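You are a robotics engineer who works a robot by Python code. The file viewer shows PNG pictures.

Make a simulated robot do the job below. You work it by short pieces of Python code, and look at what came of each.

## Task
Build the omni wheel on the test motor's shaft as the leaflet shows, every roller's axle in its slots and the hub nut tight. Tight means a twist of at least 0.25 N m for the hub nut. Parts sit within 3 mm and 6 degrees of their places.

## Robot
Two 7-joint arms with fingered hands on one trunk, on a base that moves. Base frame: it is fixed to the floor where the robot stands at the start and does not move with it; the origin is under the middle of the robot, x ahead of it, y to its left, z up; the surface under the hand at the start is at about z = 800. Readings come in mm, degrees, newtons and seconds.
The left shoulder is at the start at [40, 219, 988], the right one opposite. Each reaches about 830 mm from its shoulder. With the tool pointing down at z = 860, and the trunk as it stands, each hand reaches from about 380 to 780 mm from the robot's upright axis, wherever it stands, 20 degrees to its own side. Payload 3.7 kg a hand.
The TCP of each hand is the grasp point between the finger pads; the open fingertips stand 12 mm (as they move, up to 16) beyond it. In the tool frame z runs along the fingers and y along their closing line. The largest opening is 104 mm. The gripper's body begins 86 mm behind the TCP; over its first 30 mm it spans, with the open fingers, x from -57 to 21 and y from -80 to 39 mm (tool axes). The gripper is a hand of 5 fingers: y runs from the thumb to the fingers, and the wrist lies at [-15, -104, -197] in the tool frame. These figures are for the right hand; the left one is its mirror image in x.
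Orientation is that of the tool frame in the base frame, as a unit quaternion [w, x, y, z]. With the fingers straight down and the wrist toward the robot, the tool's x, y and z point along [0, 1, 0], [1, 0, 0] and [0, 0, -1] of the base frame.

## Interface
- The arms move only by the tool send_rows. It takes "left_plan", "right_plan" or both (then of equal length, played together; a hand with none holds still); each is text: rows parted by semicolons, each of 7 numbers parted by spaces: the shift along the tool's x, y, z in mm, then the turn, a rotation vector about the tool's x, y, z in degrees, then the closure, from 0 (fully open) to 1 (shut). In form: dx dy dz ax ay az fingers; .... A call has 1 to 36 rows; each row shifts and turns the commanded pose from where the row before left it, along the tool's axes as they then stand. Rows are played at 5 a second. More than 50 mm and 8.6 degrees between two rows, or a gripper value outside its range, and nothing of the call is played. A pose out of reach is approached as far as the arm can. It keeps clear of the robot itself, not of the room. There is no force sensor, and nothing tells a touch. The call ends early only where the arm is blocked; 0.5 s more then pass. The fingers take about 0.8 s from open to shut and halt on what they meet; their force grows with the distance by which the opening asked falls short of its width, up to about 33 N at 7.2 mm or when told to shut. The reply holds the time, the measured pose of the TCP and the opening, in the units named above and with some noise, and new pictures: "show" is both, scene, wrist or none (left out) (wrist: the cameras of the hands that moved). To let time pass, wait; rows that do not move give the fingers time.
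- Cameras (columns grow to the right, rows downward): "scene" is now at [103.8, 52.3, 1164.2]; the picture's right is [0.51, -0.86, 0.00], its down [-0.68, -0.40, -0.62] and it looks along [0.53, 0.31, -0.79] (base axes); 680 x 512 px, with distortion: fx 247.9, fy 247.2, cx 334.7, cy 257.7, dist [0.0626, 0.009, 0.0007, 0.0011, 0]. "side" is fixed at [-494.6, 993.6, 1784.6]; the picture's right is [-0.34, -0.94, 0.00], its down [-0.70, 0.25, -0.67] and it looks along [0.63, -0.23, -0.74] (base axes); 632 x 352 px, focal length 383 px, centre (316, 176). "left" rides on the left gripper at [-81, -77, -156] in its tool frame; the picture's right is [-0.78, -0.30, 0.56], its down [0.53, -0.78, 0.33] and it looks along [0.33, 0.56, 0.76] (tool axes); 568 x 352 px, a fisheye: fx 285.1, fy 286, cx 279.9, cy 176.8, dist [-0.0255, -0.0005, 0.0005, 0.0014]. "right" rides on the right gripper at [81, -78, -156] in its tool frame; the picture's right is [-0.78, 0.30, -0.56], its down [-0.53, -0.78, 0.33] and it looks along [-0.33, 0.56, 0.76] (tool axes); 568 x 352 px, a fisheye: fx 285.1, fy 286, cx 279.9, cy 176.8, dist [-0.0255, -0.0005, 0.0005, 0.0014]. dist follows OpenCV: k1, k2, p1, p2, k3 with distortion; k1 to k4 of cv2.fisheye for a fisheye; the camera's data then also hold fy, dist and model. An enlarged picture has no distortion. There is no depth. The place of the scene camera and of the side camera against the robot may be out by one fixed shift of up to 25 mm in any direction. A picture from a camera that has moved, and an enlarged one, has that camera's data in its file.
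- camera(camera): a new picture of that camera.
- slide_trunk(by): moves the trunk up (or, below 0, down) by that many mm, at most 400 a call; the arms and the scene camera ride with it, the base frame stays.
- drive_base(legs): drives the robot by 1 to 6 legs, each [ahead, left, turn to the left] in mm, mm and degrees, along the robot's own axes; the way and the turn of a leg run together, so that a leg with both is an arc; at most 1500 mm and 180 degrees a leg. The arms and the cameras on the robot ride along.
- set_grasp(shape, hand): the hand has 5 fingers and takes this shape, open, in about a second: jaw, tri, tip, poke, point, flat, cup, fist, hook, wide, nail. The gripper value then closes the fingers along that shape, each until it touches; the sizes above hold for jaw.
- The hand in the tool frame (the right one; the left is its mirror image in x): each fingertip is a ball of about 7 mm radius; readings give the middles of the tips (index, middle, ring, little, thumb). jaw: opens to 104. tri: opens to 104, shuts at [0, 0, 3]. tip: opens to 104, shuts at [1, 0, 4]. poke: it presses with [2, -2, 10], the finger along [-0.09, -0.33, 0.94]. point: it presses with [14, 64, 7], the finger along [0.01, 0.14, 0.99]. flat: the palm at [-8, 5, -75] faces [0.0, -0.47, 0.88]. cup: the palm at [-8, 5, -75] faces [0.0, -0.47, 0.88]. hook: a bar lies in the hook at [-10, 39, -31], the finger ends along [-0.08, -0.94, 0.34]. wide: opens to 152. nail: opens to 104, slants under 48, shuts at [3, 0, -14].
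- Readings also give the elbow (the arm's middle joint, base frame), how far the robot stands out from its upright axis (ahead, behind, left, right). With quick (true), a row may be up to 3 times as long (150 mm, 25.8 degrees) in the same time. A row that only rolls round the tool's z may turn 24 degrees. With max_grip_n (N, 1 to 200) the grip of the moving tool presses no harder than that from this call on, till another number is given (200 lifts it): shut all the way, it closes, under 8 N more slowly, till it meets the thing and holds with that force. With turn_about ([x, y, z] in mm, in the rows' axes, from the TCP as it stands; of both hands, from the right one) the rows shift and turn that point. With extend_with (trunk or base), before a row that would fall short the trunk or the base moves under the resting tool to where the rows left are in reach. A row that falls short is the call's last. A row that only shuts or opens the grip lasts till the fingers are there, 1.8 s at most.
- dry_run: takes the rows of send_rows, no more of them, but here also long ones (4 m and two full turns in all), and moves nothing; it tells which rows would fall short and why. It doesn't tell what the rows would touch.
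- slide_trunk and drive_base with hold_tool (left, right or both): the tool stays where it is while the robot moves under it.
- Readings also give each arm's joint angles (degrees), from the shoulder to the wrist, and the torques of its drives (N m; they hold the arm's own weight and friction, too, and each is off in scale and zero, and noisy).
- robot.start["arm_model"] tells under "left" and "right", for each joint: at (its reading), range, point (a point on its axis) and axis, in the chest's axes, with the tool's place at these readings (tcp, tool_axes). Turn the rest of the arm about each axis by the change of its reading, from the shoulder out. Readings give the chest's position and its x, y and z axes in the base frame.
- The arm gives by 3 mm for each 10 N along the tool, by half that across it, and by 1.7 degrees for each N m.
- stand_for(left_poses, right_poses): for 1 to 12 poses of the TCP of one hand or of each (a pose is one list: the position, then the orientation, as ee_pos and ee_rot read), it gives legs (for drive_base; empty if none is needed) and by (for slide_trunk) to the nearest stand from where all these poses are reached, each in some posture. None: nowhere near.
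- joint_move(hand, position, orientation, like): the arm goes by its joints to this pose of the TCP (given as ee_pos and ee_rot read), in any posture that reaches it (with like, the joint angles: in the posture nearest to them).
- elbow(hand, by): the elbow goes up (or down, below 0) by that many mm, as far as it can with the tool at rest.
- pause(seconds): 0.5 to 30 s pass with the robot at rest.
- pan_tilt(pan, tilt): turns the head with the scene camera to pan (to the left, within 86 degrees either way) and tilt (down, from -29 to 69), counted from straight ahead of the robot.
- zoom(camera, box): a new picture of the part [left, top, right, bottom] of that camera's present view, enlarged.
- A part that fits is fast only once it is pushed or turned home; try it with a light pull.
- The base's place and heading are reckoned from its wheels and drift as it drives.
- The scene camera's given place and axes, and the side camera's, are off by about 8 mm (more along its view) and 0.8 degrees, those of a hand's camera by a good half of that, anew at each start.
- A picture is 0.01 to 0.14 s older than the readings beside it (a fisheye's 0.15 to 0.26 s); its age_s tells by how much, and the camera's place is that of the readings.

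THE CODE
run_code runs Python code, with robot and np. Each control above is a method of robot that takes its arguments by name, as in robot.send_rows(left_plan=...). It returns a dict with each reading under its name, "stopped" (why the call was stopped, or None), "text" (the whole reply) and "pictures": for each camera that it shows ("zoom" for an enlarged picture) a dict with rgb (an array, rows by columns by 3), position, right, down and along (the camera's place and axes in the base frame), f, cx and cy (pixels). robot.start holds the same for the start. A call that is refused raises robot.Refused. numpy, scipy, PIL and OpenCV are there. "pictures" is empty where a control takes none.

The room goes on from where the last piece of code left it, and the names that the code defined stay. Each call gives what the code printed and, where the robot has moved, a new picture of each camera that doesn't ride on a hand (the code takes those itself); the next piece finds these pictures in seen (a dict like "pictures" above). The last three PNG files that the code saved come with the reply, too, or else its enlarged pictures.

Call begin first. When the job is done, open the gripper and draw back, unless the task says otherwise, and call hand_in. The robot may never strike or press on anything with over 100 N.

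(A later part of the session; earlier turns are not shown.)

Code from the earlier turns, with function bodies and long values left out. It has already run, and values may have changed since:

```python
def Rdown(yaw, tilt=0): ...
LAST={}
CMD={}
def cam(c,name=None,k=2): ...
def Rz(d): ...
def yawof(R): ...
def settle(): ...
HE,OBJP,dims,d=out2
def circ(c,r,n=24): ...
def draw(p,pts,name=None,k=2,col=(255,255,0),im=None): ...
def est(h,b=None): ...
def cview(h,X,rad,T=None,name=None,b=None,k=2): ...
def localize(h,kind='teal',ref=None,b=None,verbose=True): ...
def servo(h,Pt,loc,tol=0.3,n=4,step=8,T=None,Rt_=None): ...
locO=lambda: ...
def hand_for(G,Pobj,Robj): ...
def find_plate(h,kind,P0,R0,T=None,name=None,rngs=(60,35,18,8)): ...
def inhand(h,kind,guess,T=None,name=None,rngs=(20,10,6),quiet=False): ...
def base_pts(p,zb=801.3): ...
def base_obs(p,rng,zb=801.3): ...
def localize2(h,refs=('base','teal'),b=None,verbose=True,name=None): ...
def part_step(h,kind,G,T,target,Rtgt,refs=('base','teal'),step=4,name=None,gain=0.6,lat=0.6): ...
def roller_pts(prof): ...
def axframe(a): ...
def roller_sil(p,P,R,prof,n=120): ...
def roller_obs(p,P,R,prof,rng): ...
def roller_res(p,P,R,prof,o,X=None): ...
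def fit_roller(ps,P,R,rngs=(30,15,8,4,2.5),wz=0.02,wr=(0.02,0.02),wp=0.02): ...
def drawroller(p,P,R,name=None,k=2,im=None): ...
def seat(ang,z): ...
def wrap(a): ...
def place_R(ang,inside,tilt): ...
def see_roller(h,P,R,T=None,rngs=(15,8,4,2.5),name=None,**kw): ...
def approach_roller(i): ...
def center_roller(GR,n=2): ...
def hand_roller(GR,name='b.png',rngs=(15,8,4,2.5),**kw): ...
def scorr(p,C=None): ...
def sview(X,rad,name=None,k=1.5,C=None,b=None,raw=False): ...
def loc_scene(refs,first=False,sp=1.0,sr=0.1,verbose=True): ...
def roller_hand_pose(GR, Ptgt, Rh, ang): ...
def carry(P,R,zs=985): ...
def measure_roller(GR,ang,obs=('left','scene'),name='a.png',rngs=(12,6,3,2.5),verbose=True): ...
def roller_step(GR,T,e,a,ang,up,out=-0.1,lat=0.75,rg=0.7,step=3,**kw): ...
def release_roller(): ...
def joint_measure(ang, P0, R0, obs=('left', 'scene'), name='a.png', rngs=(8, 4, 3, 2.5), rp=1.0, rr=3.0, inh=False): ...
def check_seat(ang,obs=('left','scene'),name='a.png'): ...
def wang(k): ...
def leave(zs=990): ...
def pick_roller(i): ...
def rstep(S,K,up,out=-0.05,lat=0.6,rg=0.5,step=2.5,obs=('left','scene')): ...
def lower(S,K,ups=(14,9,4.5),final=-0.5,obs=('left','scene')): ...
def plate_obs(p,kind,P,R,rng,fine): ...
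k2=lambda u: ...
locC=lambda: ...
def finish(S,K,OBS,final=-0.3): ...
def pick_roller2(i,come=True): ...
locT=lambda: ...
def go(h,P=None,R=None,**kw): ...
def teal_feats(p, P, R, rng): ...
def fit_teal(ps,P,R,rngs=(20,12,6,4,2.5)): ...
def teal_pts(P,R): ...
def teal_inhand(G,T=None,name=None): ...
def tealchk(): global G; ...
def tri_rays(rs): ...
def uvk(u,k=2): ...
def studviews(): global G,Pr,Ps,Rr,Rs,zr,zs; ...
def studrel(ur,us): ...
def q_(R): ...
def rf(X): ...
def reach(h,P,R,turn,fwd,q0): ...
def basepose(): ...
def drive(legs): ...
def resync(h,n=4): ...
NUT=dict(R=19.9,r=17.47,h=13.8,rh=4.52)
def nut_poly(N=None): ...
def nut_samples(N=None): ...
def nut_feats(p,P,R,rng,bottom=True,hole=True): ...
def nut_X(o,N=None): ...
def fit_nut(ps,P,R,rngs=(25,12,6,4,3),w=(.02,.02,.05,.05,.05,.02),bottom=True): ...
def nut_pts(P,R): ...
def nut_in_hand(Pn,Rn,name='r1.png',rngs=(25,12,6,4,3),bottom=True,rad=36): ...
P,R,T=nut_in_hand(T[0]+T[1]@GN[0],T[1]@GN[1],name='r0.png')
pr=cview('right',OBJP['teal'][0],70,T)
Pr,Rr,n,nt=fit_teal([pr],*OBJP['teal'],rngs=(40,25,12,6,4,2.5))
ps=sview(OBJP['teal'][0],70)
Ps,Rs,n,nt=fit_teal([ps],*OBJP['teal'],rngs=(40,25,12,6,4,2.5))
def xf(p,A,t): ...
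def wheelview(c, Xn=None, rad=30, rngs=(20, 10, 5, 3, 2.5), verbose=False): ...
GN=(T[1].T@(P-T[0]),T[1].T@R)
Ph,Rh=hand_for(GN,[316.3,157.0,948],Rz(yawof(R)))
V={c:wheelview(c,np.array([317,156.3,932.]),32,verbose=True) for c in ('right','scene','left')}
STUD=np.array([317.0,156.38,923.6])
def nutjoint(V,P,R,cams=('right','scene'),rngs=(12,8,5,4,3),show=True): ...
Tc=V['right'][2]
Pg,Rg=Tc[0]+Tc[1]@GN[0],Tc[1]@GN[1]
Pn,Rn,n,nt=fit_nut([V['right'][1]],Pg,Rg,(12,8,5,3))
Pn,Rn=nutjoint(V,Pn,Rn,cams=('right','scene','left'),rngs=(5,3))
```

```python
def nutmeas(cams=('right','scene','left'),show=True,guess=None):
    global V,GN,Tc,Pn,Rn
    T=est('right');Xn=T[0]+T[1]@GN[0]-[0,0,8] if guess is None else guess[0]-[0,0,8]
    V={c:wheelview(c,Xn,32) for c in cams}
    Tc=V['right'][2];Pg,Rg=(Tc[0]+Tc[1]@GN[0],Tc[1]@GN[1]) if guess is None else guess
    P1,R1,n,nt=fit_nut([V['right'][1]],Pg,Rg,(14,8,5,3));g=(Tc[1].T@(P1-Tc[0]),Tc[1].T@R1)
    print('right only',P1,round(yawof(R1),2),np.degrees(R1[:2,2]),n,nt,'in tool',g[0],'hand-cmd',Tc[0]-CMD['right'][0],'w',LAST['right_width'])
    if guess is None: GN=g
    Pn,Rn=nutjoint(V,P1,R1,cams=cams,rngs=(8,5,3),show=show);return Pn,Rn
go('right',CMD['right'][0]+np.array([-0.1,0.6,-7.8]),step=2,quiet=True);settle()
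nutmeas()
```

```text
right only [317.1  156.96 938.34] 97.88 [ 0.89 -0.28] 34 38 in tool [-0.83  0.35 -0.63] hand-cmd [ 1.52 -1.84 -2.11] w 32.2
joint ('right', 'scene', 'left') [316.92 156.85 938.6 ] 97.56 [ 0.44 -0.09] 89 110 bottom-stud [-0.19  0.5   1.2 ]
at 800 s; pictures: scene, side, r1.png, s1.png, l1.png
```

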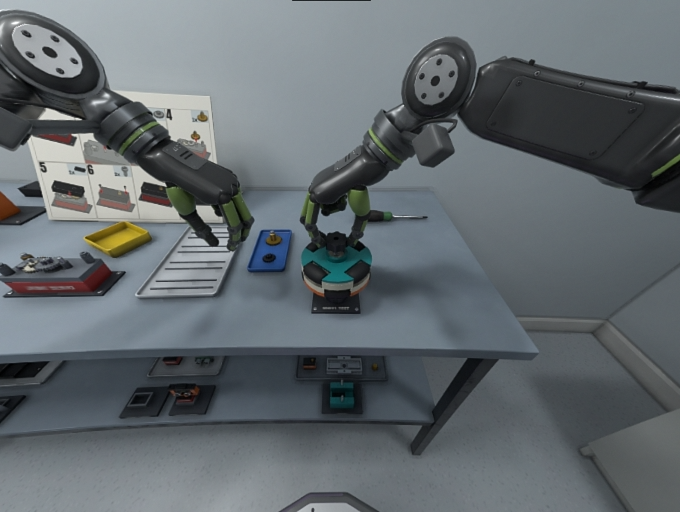

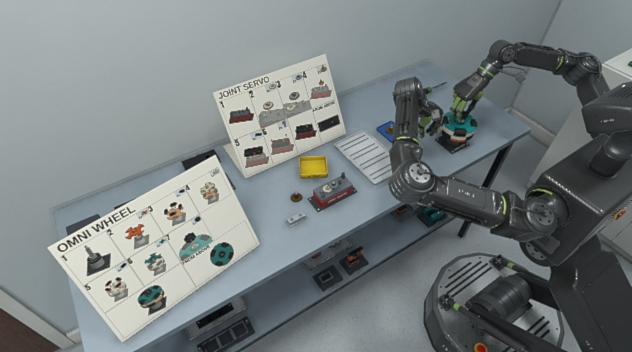

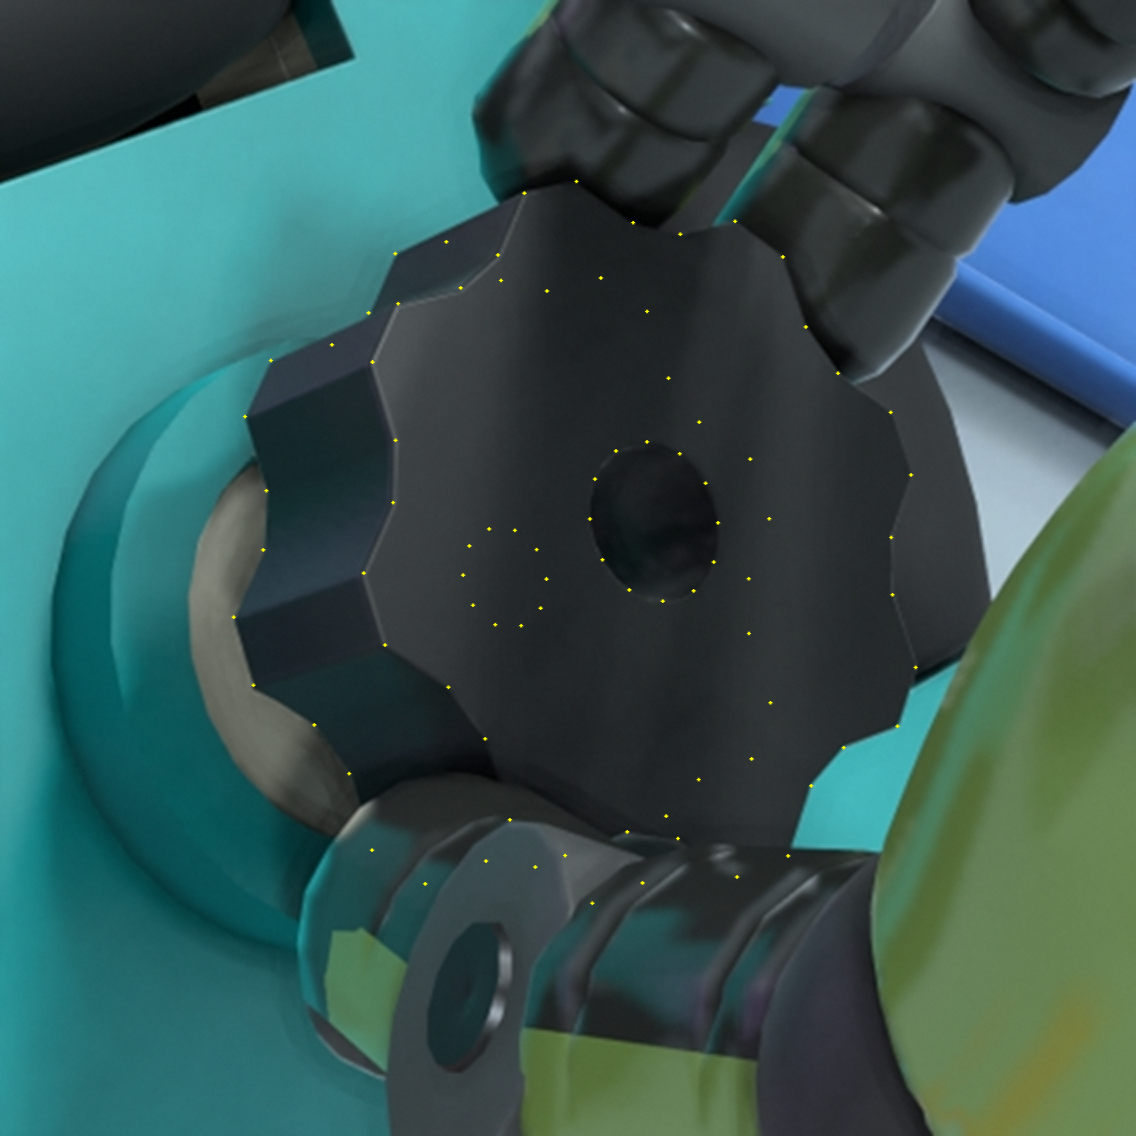

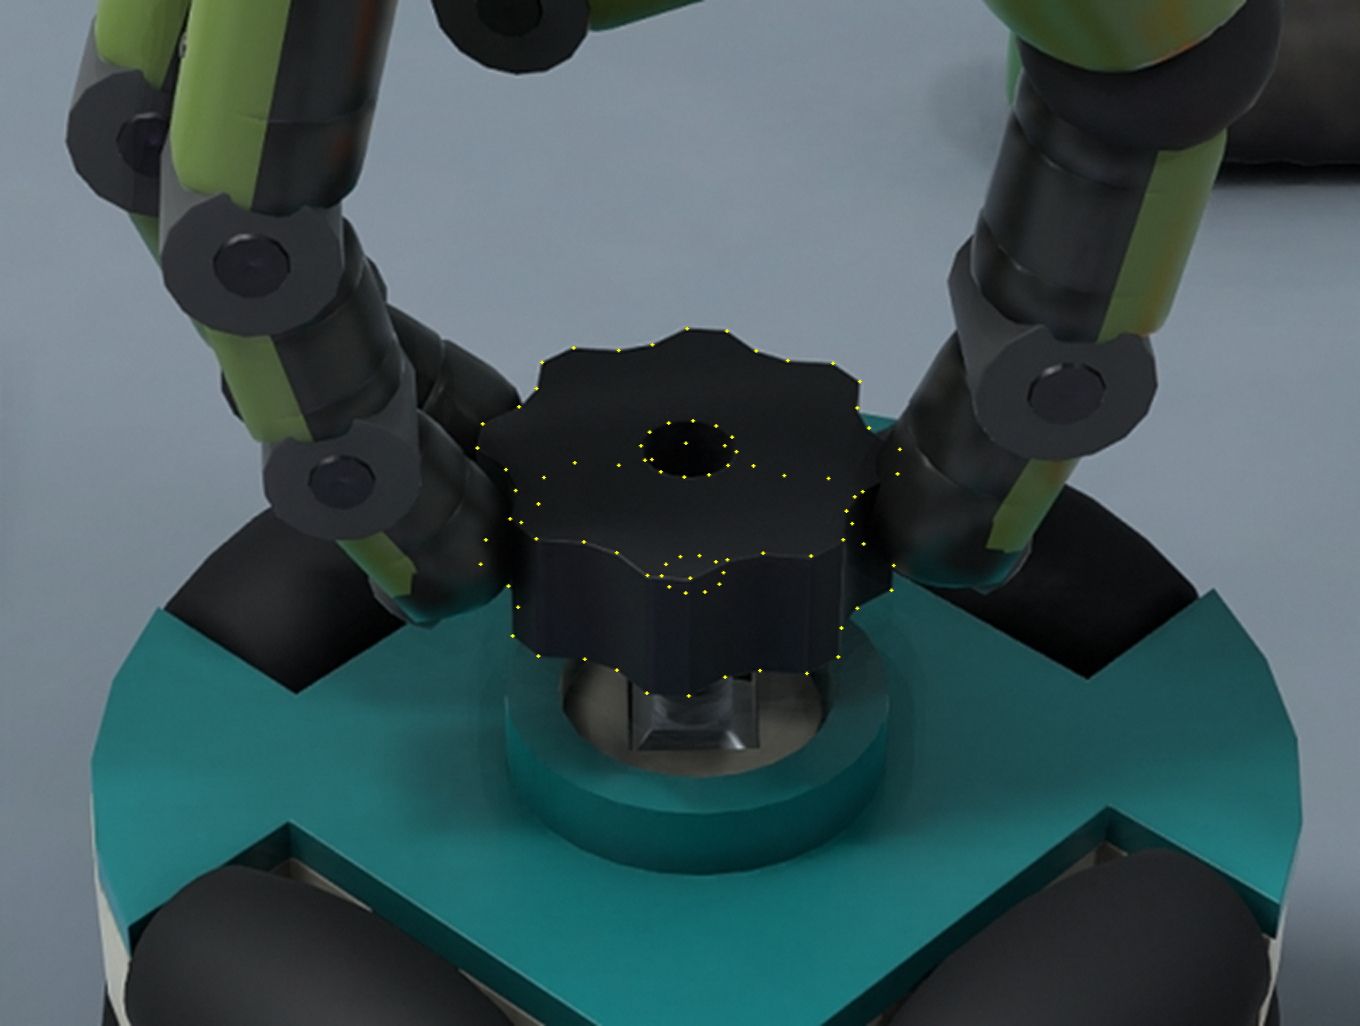

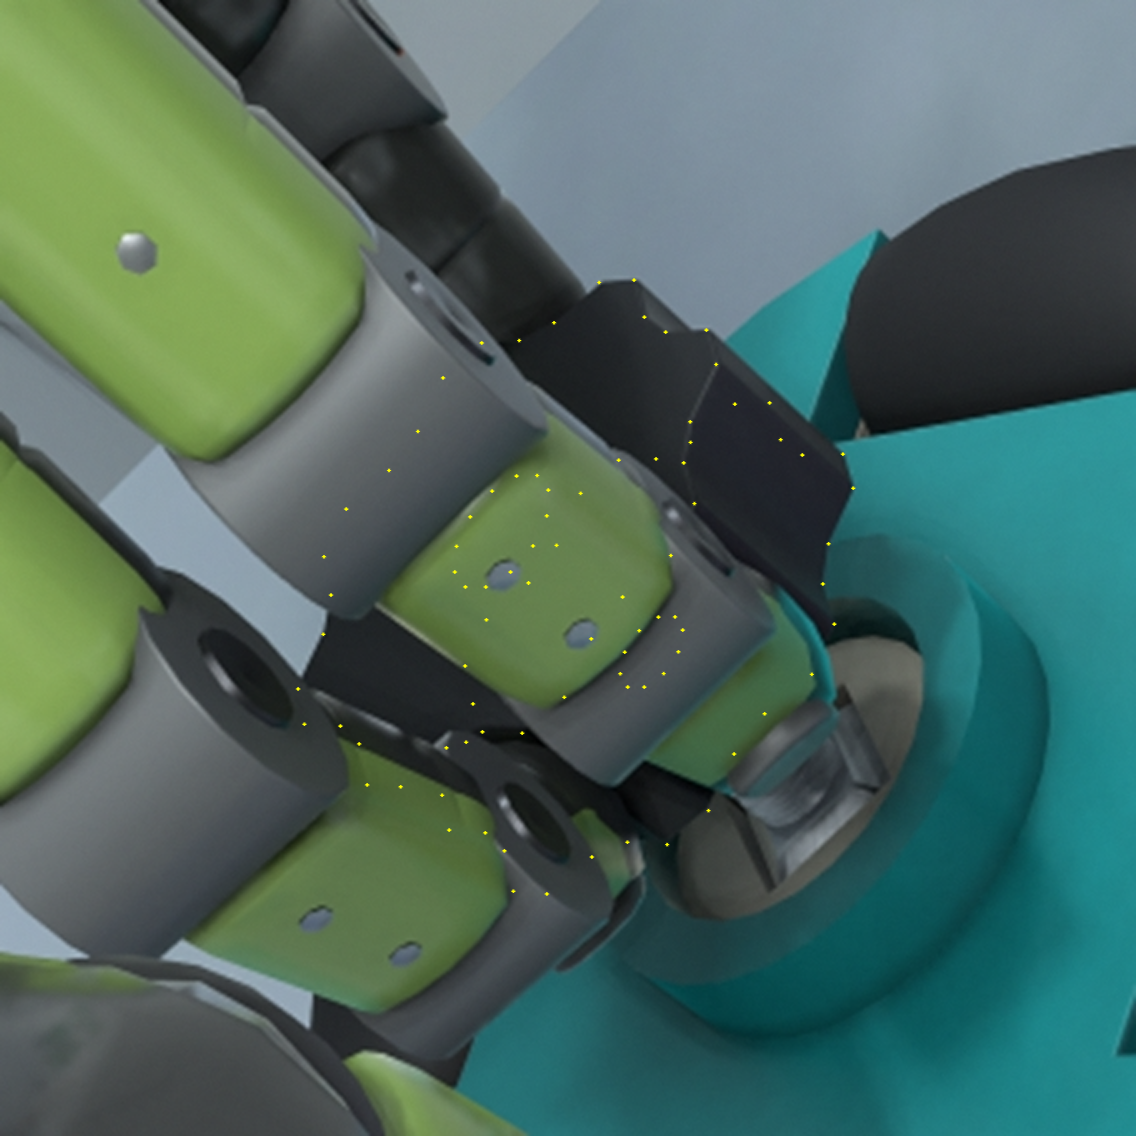

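```python
print(LAST['right_joint torques'])
go('right',CMD['right'][0]+np.array([0.1,-0.35,-4.0]),step=1,quiet=True);settle()
nutmeas();print(LAST['right_joint torques'])
```

```text
[15.68, 0.45, 6.03, -1.36, 0.16, 0.71, 0.05]
right only [316.18 155.58 938.16] 97.73 [1.6  2.41] 27 41 in tool [ 0.75 -0.44 -4.06] hand-cmd [ 1.99 -1.79 -1.69] w 31.9
joint ('right', 'scene', 'left') [317.32 155.4  937.32] 101.74 [ 5.56 -2.1 ] 35 87 bottom-stud [-1.02 -0.47 -0.01]
[15.73, 0.39, 5.95, -1.23, 0.16, 0.73, 0.05]
at 802 s; pictures: scene, side, r1.png, s1.png, l1.png
```

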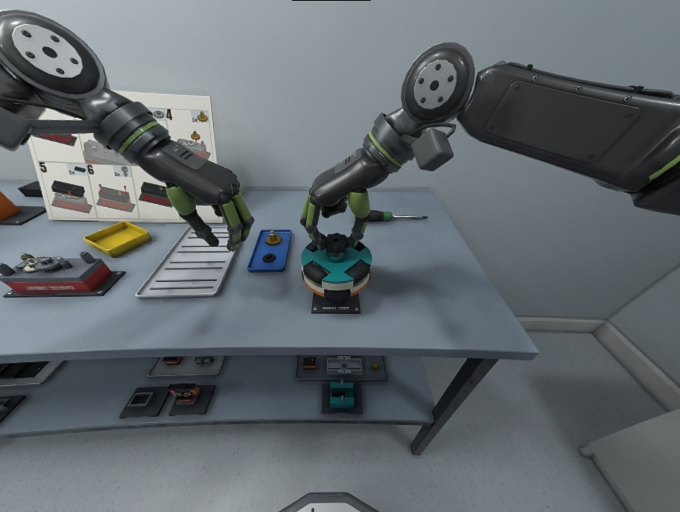

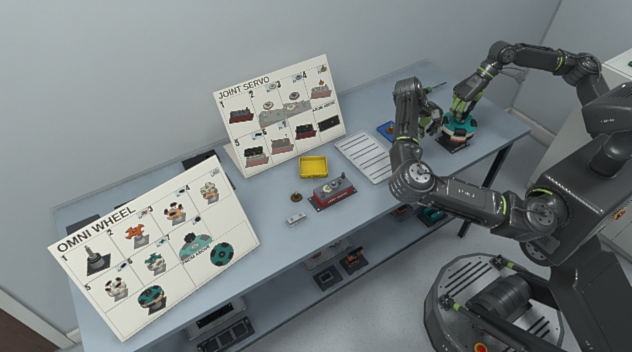

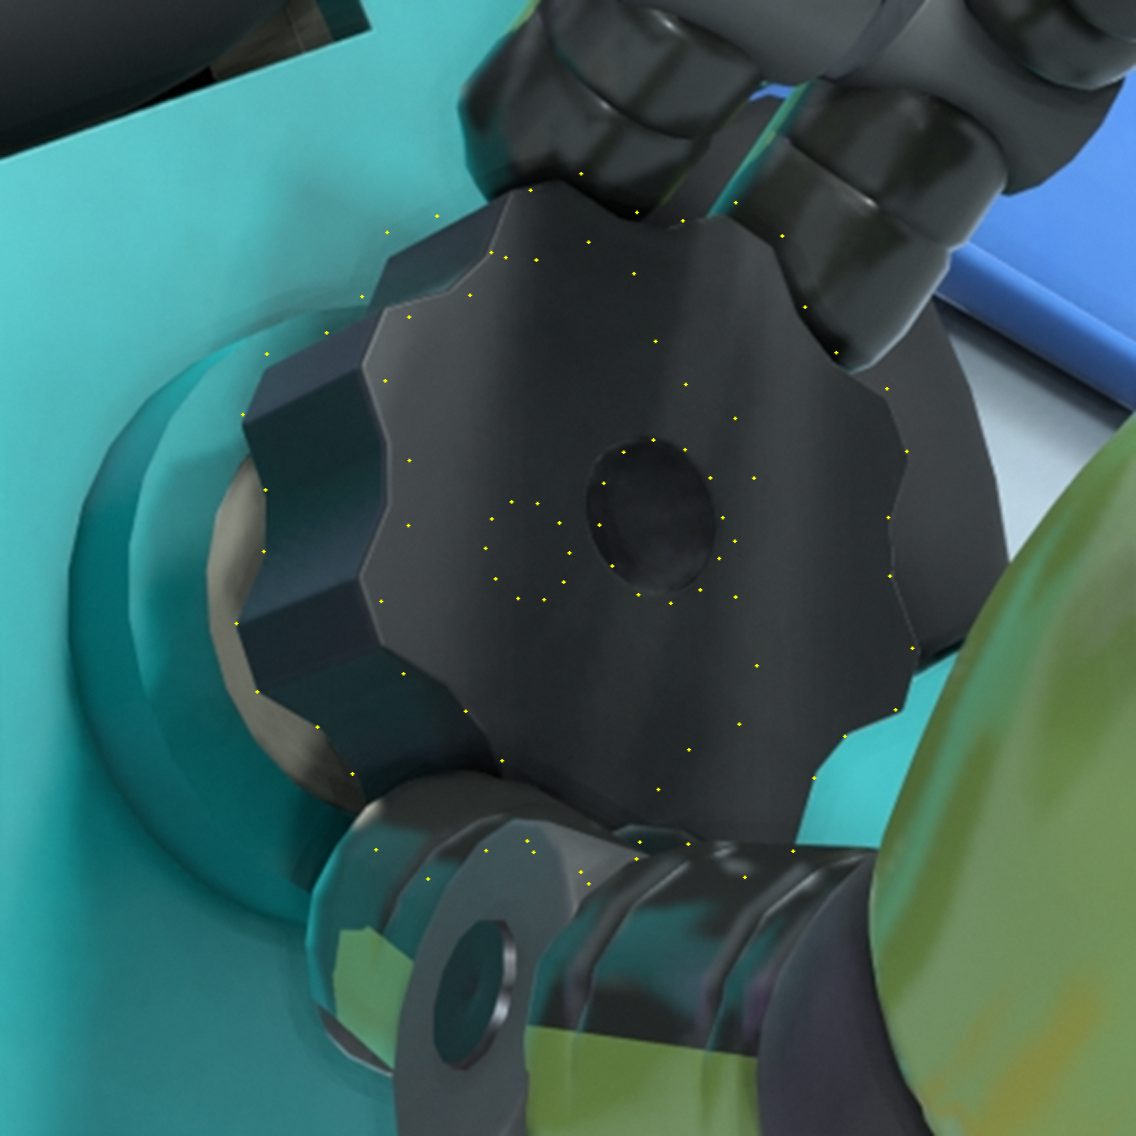

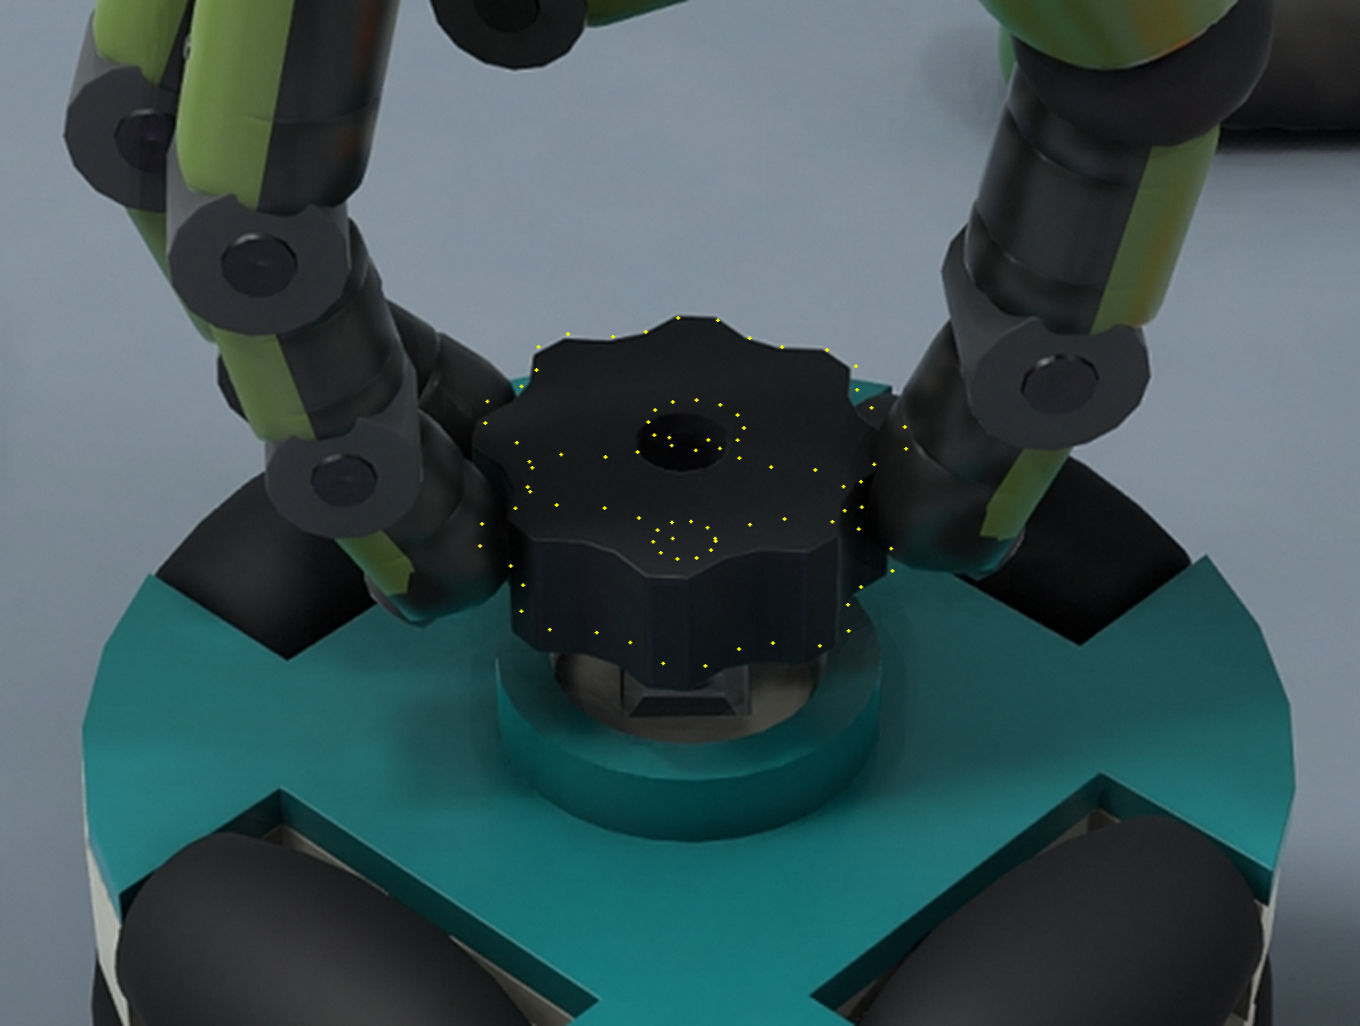

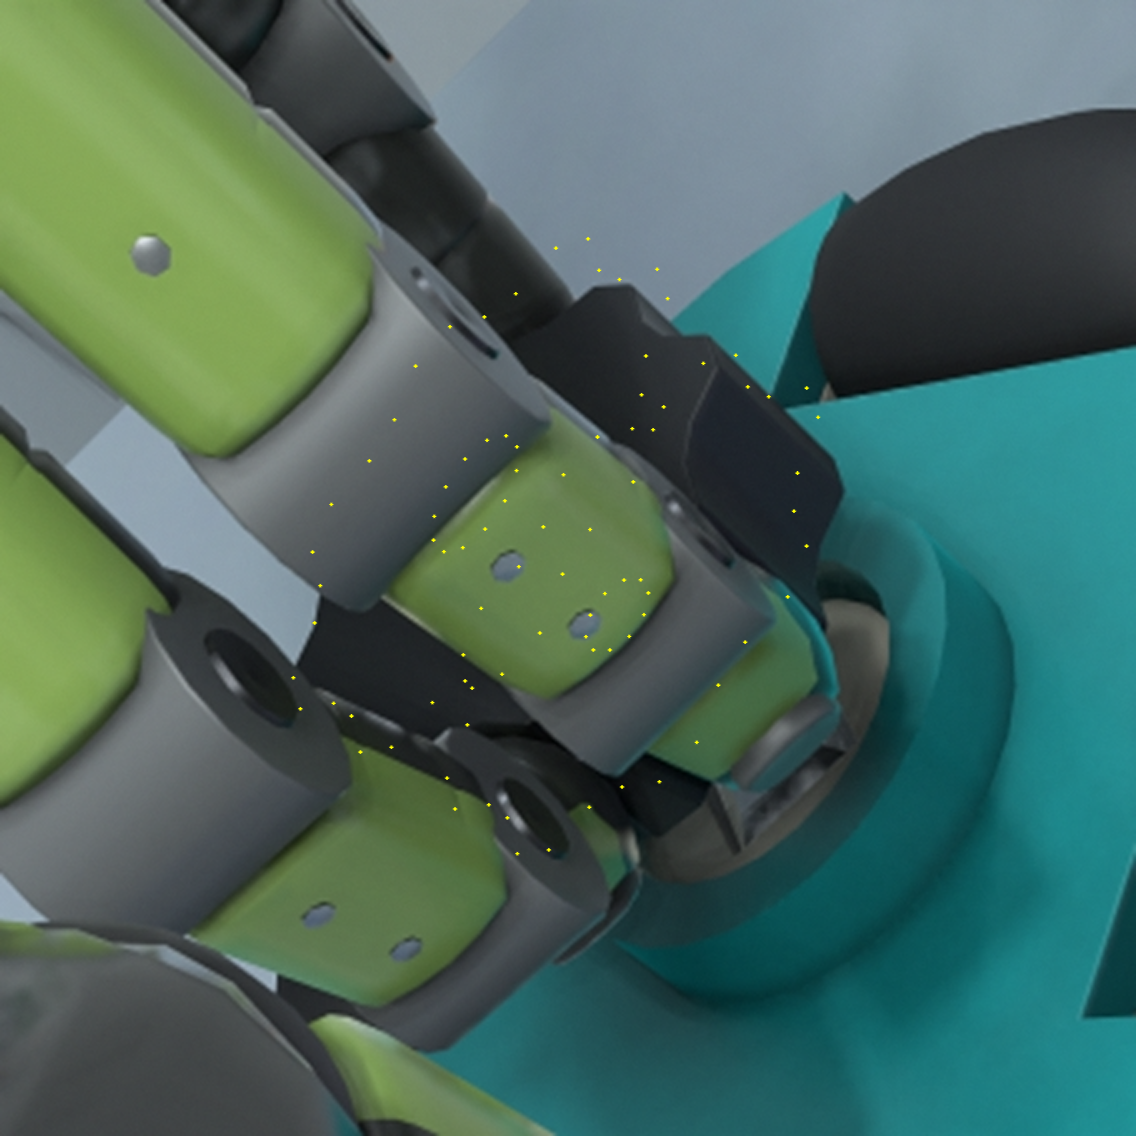

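```python
def best_nut(ps,P,R,dz=(0,-1.5,1.5),dy=(0,),w=(.1,.1,.1,.25,.25,.05)):
    best=None
    for z in dz:
        for y in dy:
            for rn in ((6,4,3),(12,6,3)):
                r=fit_nut(ps,np.array(P)+[0,0,z],Rz(y)@R,rn,w=w)
                if best is None or r[2]>best[2]: best=r
    return best
def nutmeas(cams=('right','scene','left'),show=('right','scene'),guess=None,dy=(0,),fitc=('right','scene')):
    global V,GN,Tc,Pn,Rn
    T=est('right');Xn=T[0]+T[1]@GN[0]-[0,0,8] if guess is None else guess[0]-[0,0,8]
    V={c:wheelview(c,Xn,32) for c in cams}
    Tc=V['right'][2];Pg,Rg=(Tc[0]+Tc[1]@GN[0],Tc[1]@GN[1]) if guess is None else guess
    Pn,Rn,n,nt=best_nut([V[c][1] for c in fitc],Pg,Rg,dy=dy);g=(Tc[1].T@(Pn-Tc[0]),Tc[1].T@Rn)
    print('nut',Pn,'yaw',round(yawof(Rn),2),'tilt',np.degrees(Rn[:2,2]),n,nt,'bottom-stud',Pn-NUT['h']*Rn[:,2]-STUD,'in tool',g[0],'hand-cmd',Tc[0]-CMD['right'][0],'w',LAST['right_width'])
    if guess is None and n>0.6*nt: GN=g
    for c in show: draw(V[c][1],nut_pts(Pn,Rn),c[0]+'1.png')
    return Pn,Rn
GN=(np.array([-0.8,0.35,-0.7]),Tc[1].T@Rz(97.6))
nutmeas()
```

```text
nut [317.73 156.87 934.79] yaw 98.49 tilt [-1.46  0.28] 64 81 bottom-stud [ 1.08  0.42 -2.6 ] in tool [-0.93  0.54 -0.65] hand-cmd [ 1.99 -1.79 -1.69] w 31.9
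at 802 s; pictures: r1.png, s1.png
```

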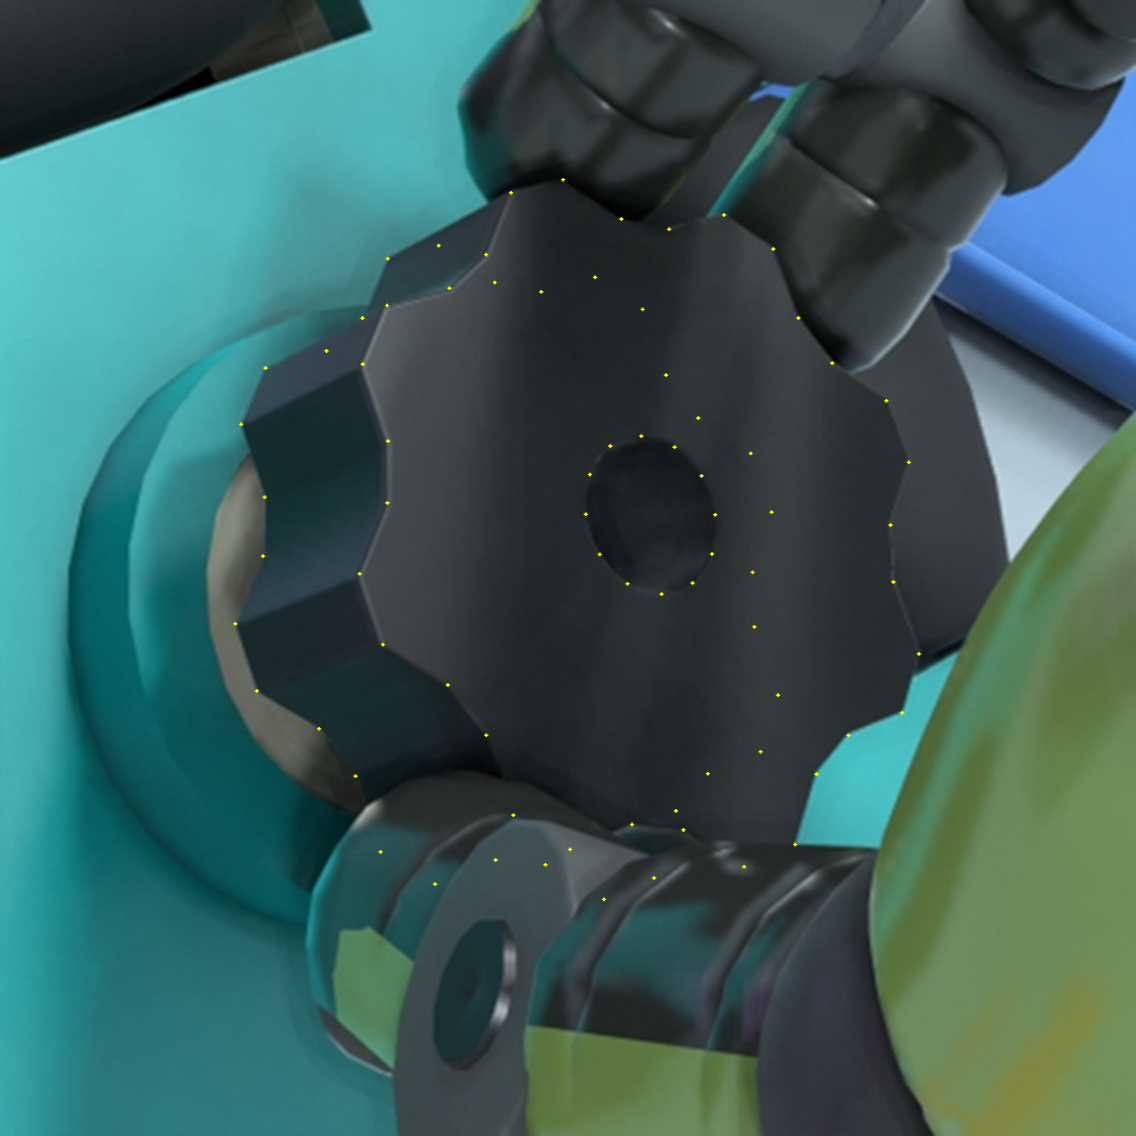

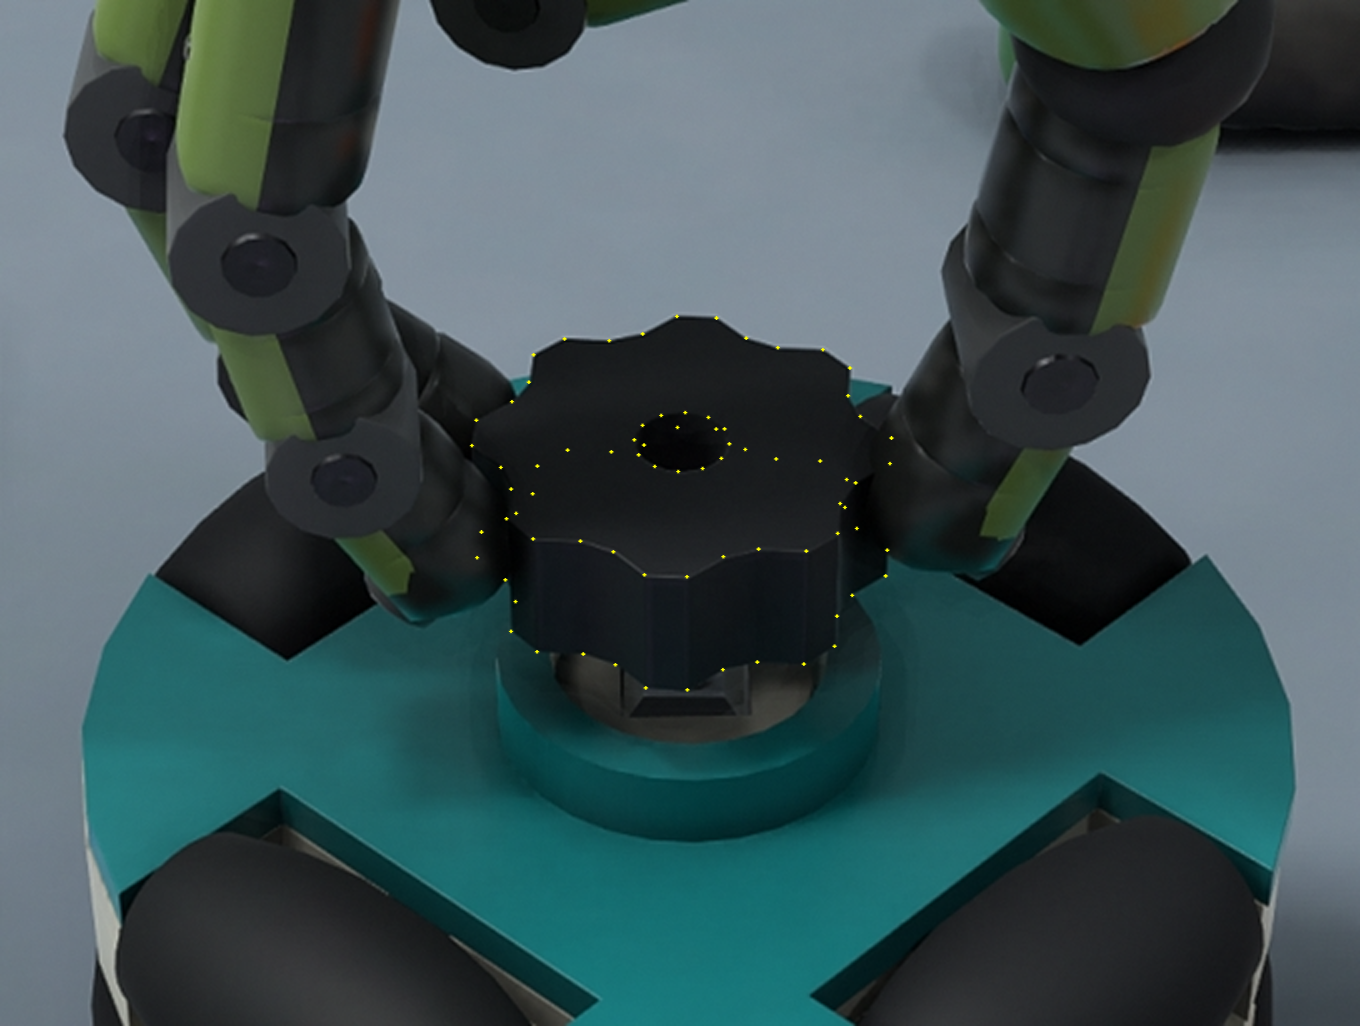

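```python
go('right',CMD['right'][0]+np.array([0,0,-2.0]),step=0.7,quiet=True);settle()
nutmeas(fitc=('right','scene','left'),show=('right','scene','left'));print(LAST['right_joint torques'],LAST['right_fingertips'])
```

```text
nut [317.67 156.59 932.83] yaw 97.83 tilt [-0.84  0.1 ] 73 105 bottom-stud [ 0.87  0.18 -4.57] in tool [-0.84  0.1  -1.07] hand-cmd [ 1.95 -1.62 -2.06] w 32.2
[15.66, 0.71, 5.96, -1.32, 0.14, 0.72, 0.05] [[10.2, 22.5, 4.5], [-9.2, 22.7, 3.7], [-24.5, -4.3, -64.8], [-36.6, -6.1, -69.8], [0.3, -23.6, 2.9]]
at 803 s; pictures: scene, side, r1.png, s1.png, l1.png
```

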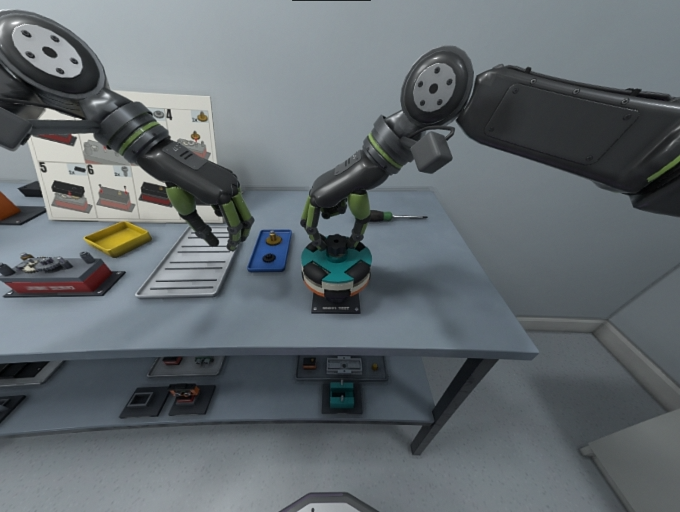

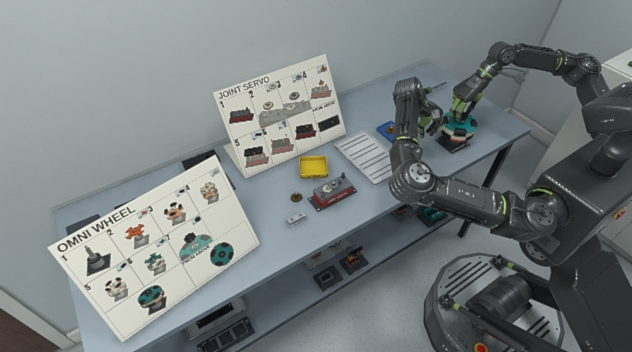

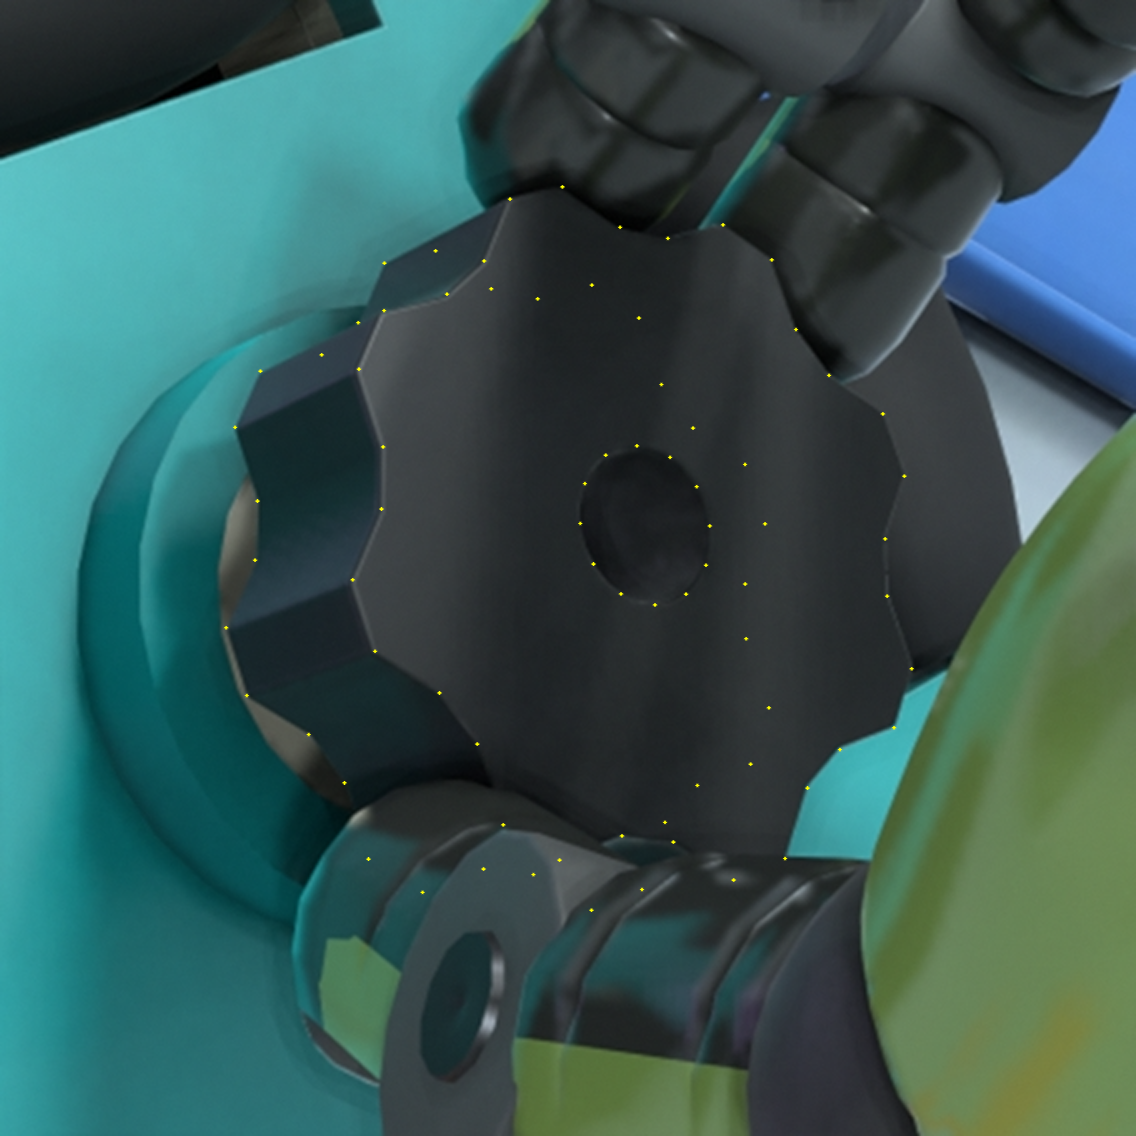

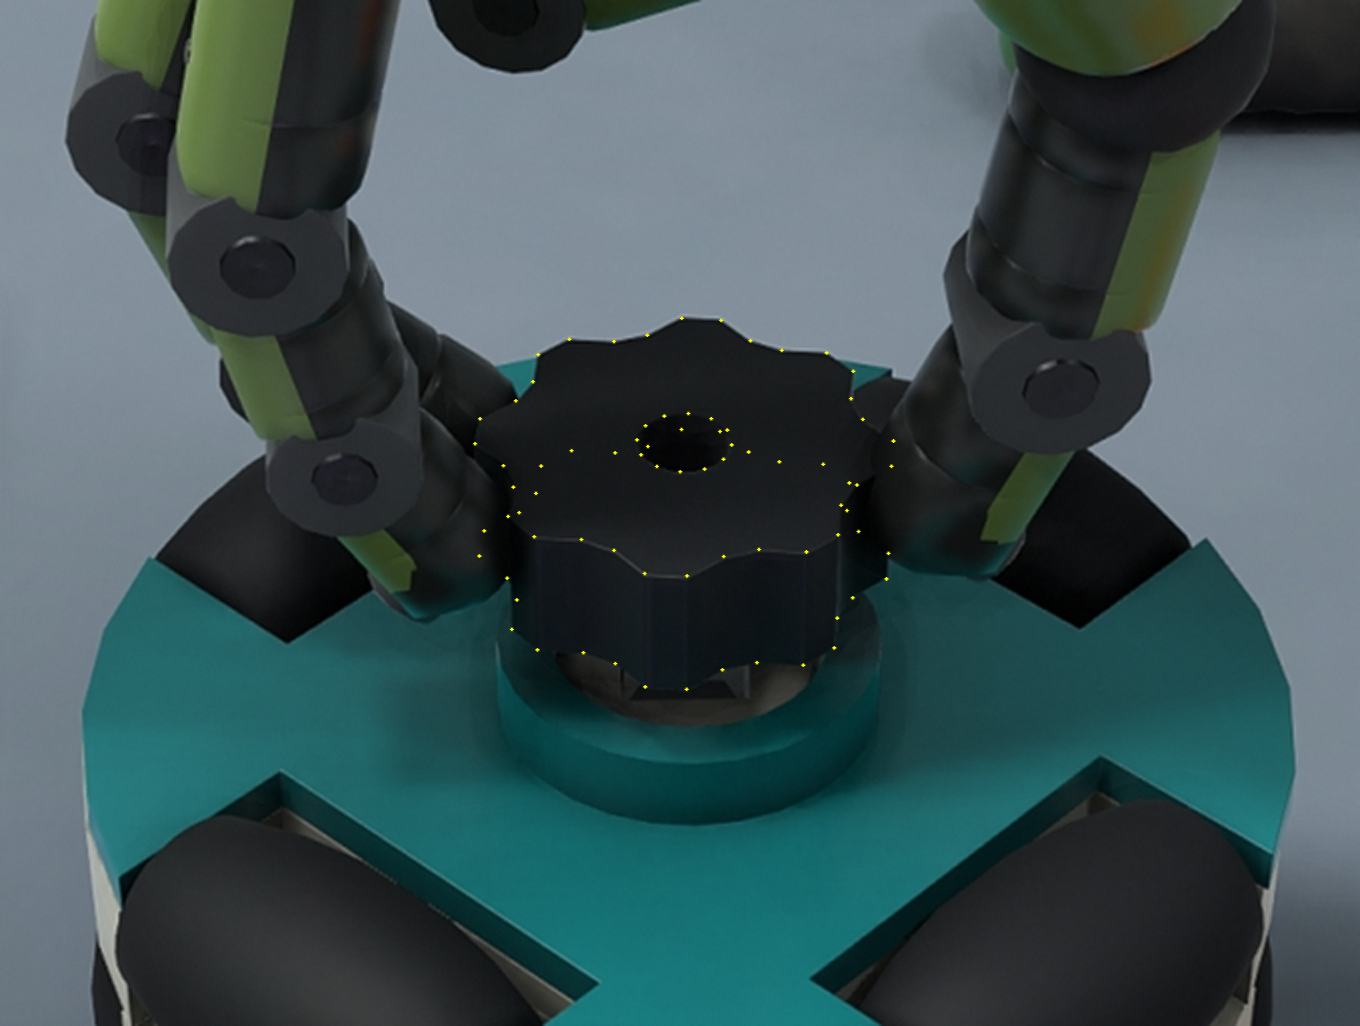

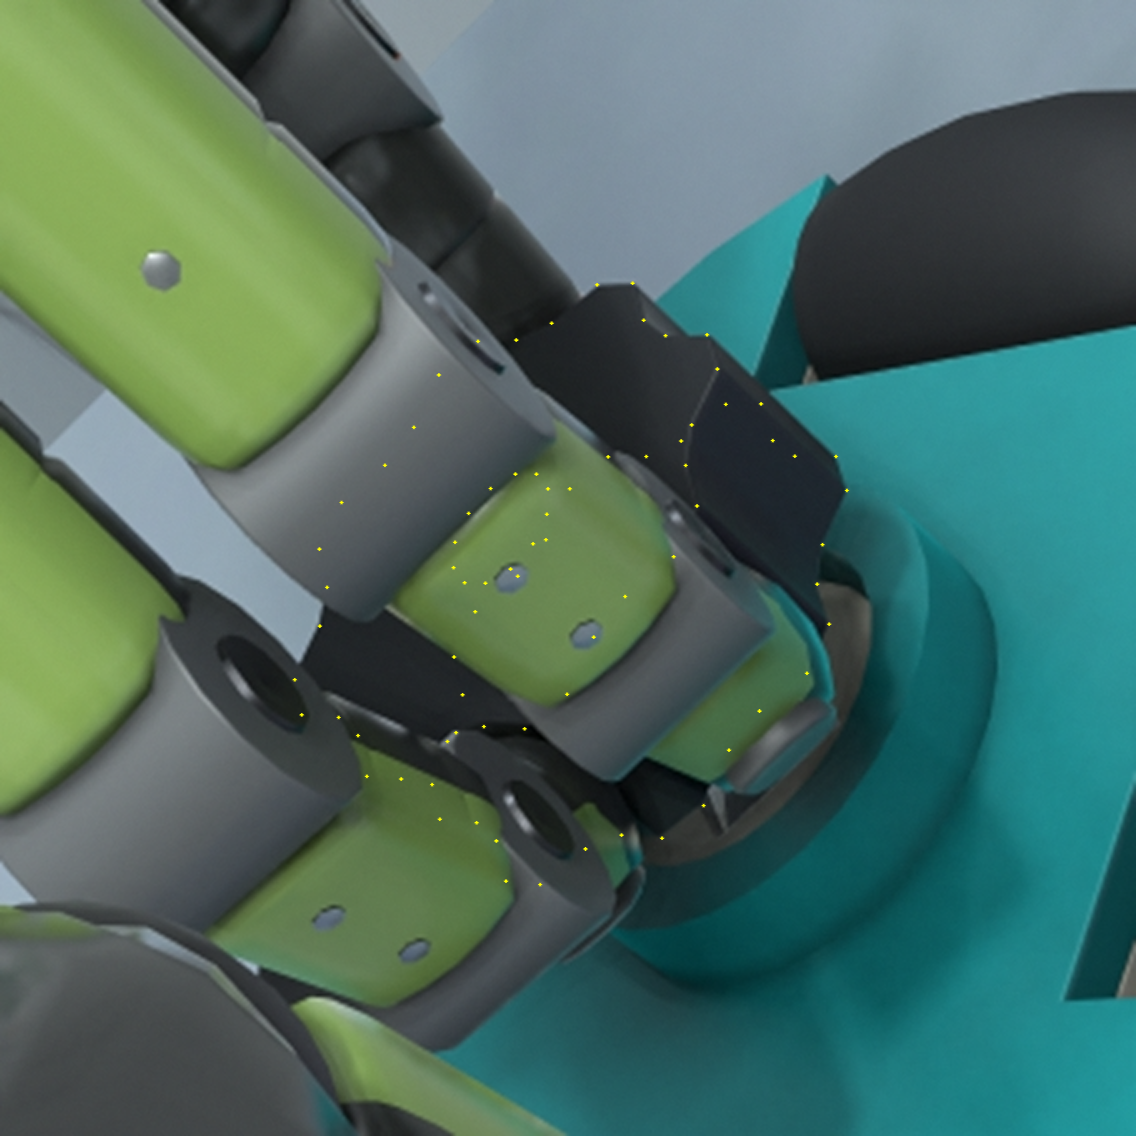

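```python
for i in range(5):
    z0=Pn[2]
    go('right',CMD['right'][0]+np.array([-0.05,0,-1.5]),step=0.75,quiet=True);settle()
    nutmeas(fitc=('right','scene','left'),show=('right','scene','left'));print('   ',LAST['right_joint torques'])
    if z0-Pn[2]<0.6: break
```

```text
nut [316.98 155.88 931.72] yaw 98.01 tilt [-0.84 -0.27] 71 97 bottom-stud [ 0.18 -0.44 -5.68] in tool [-0.88  0.17 -0.96] hand-cmd [ 1.28 -2.4  -1.57] w 32.2
    [15.5, 0.08, 5.94, -1.33, 0.16, 0.69, 0.05]
nut [316.78 156.78 930.18] yaw 97.24 tilt [-1.43  0.78] 70 91 bottom-stud [ 0.12  0.21 -7.22] in tool [-0.87  0.35 -0.78] hand-cmd [ 1.17 -1.67 -1.43] w 32.2
    [15.55, 0.16, 5.96, -1.18, 0.17, 0.72, 0.04]
nut [316.81 157.45 927.46] yaw 94.53 tilt [-4.46  4.88] 39 78 bottom-stud [ 0.88 -0.11 -9.84] in tool [-0.57  1.19 -0.18] hand-cmd [ 1.67 -1.8  -2.04] w 32.3
    [15.64, -0.04, 6.23, -1.03, 0.32, 0.77, 0.07]
nut [316.55 157.34 927.69] yaw 93.46 tilt [-3.71  2.46] 40 77 bottom-stud [ 0.45  0.37 -9.67] in tool [-0.27  1.16 -0.75] hand-cmd [ 1.77 -1.82 -0.89] w 32.5
    [14.69, 0.16, 5.08, -1.06, 0.07, 0.38, 0.04]
at 809 s; pictures: scene, side, r1.png, s1.png, l1.png
```

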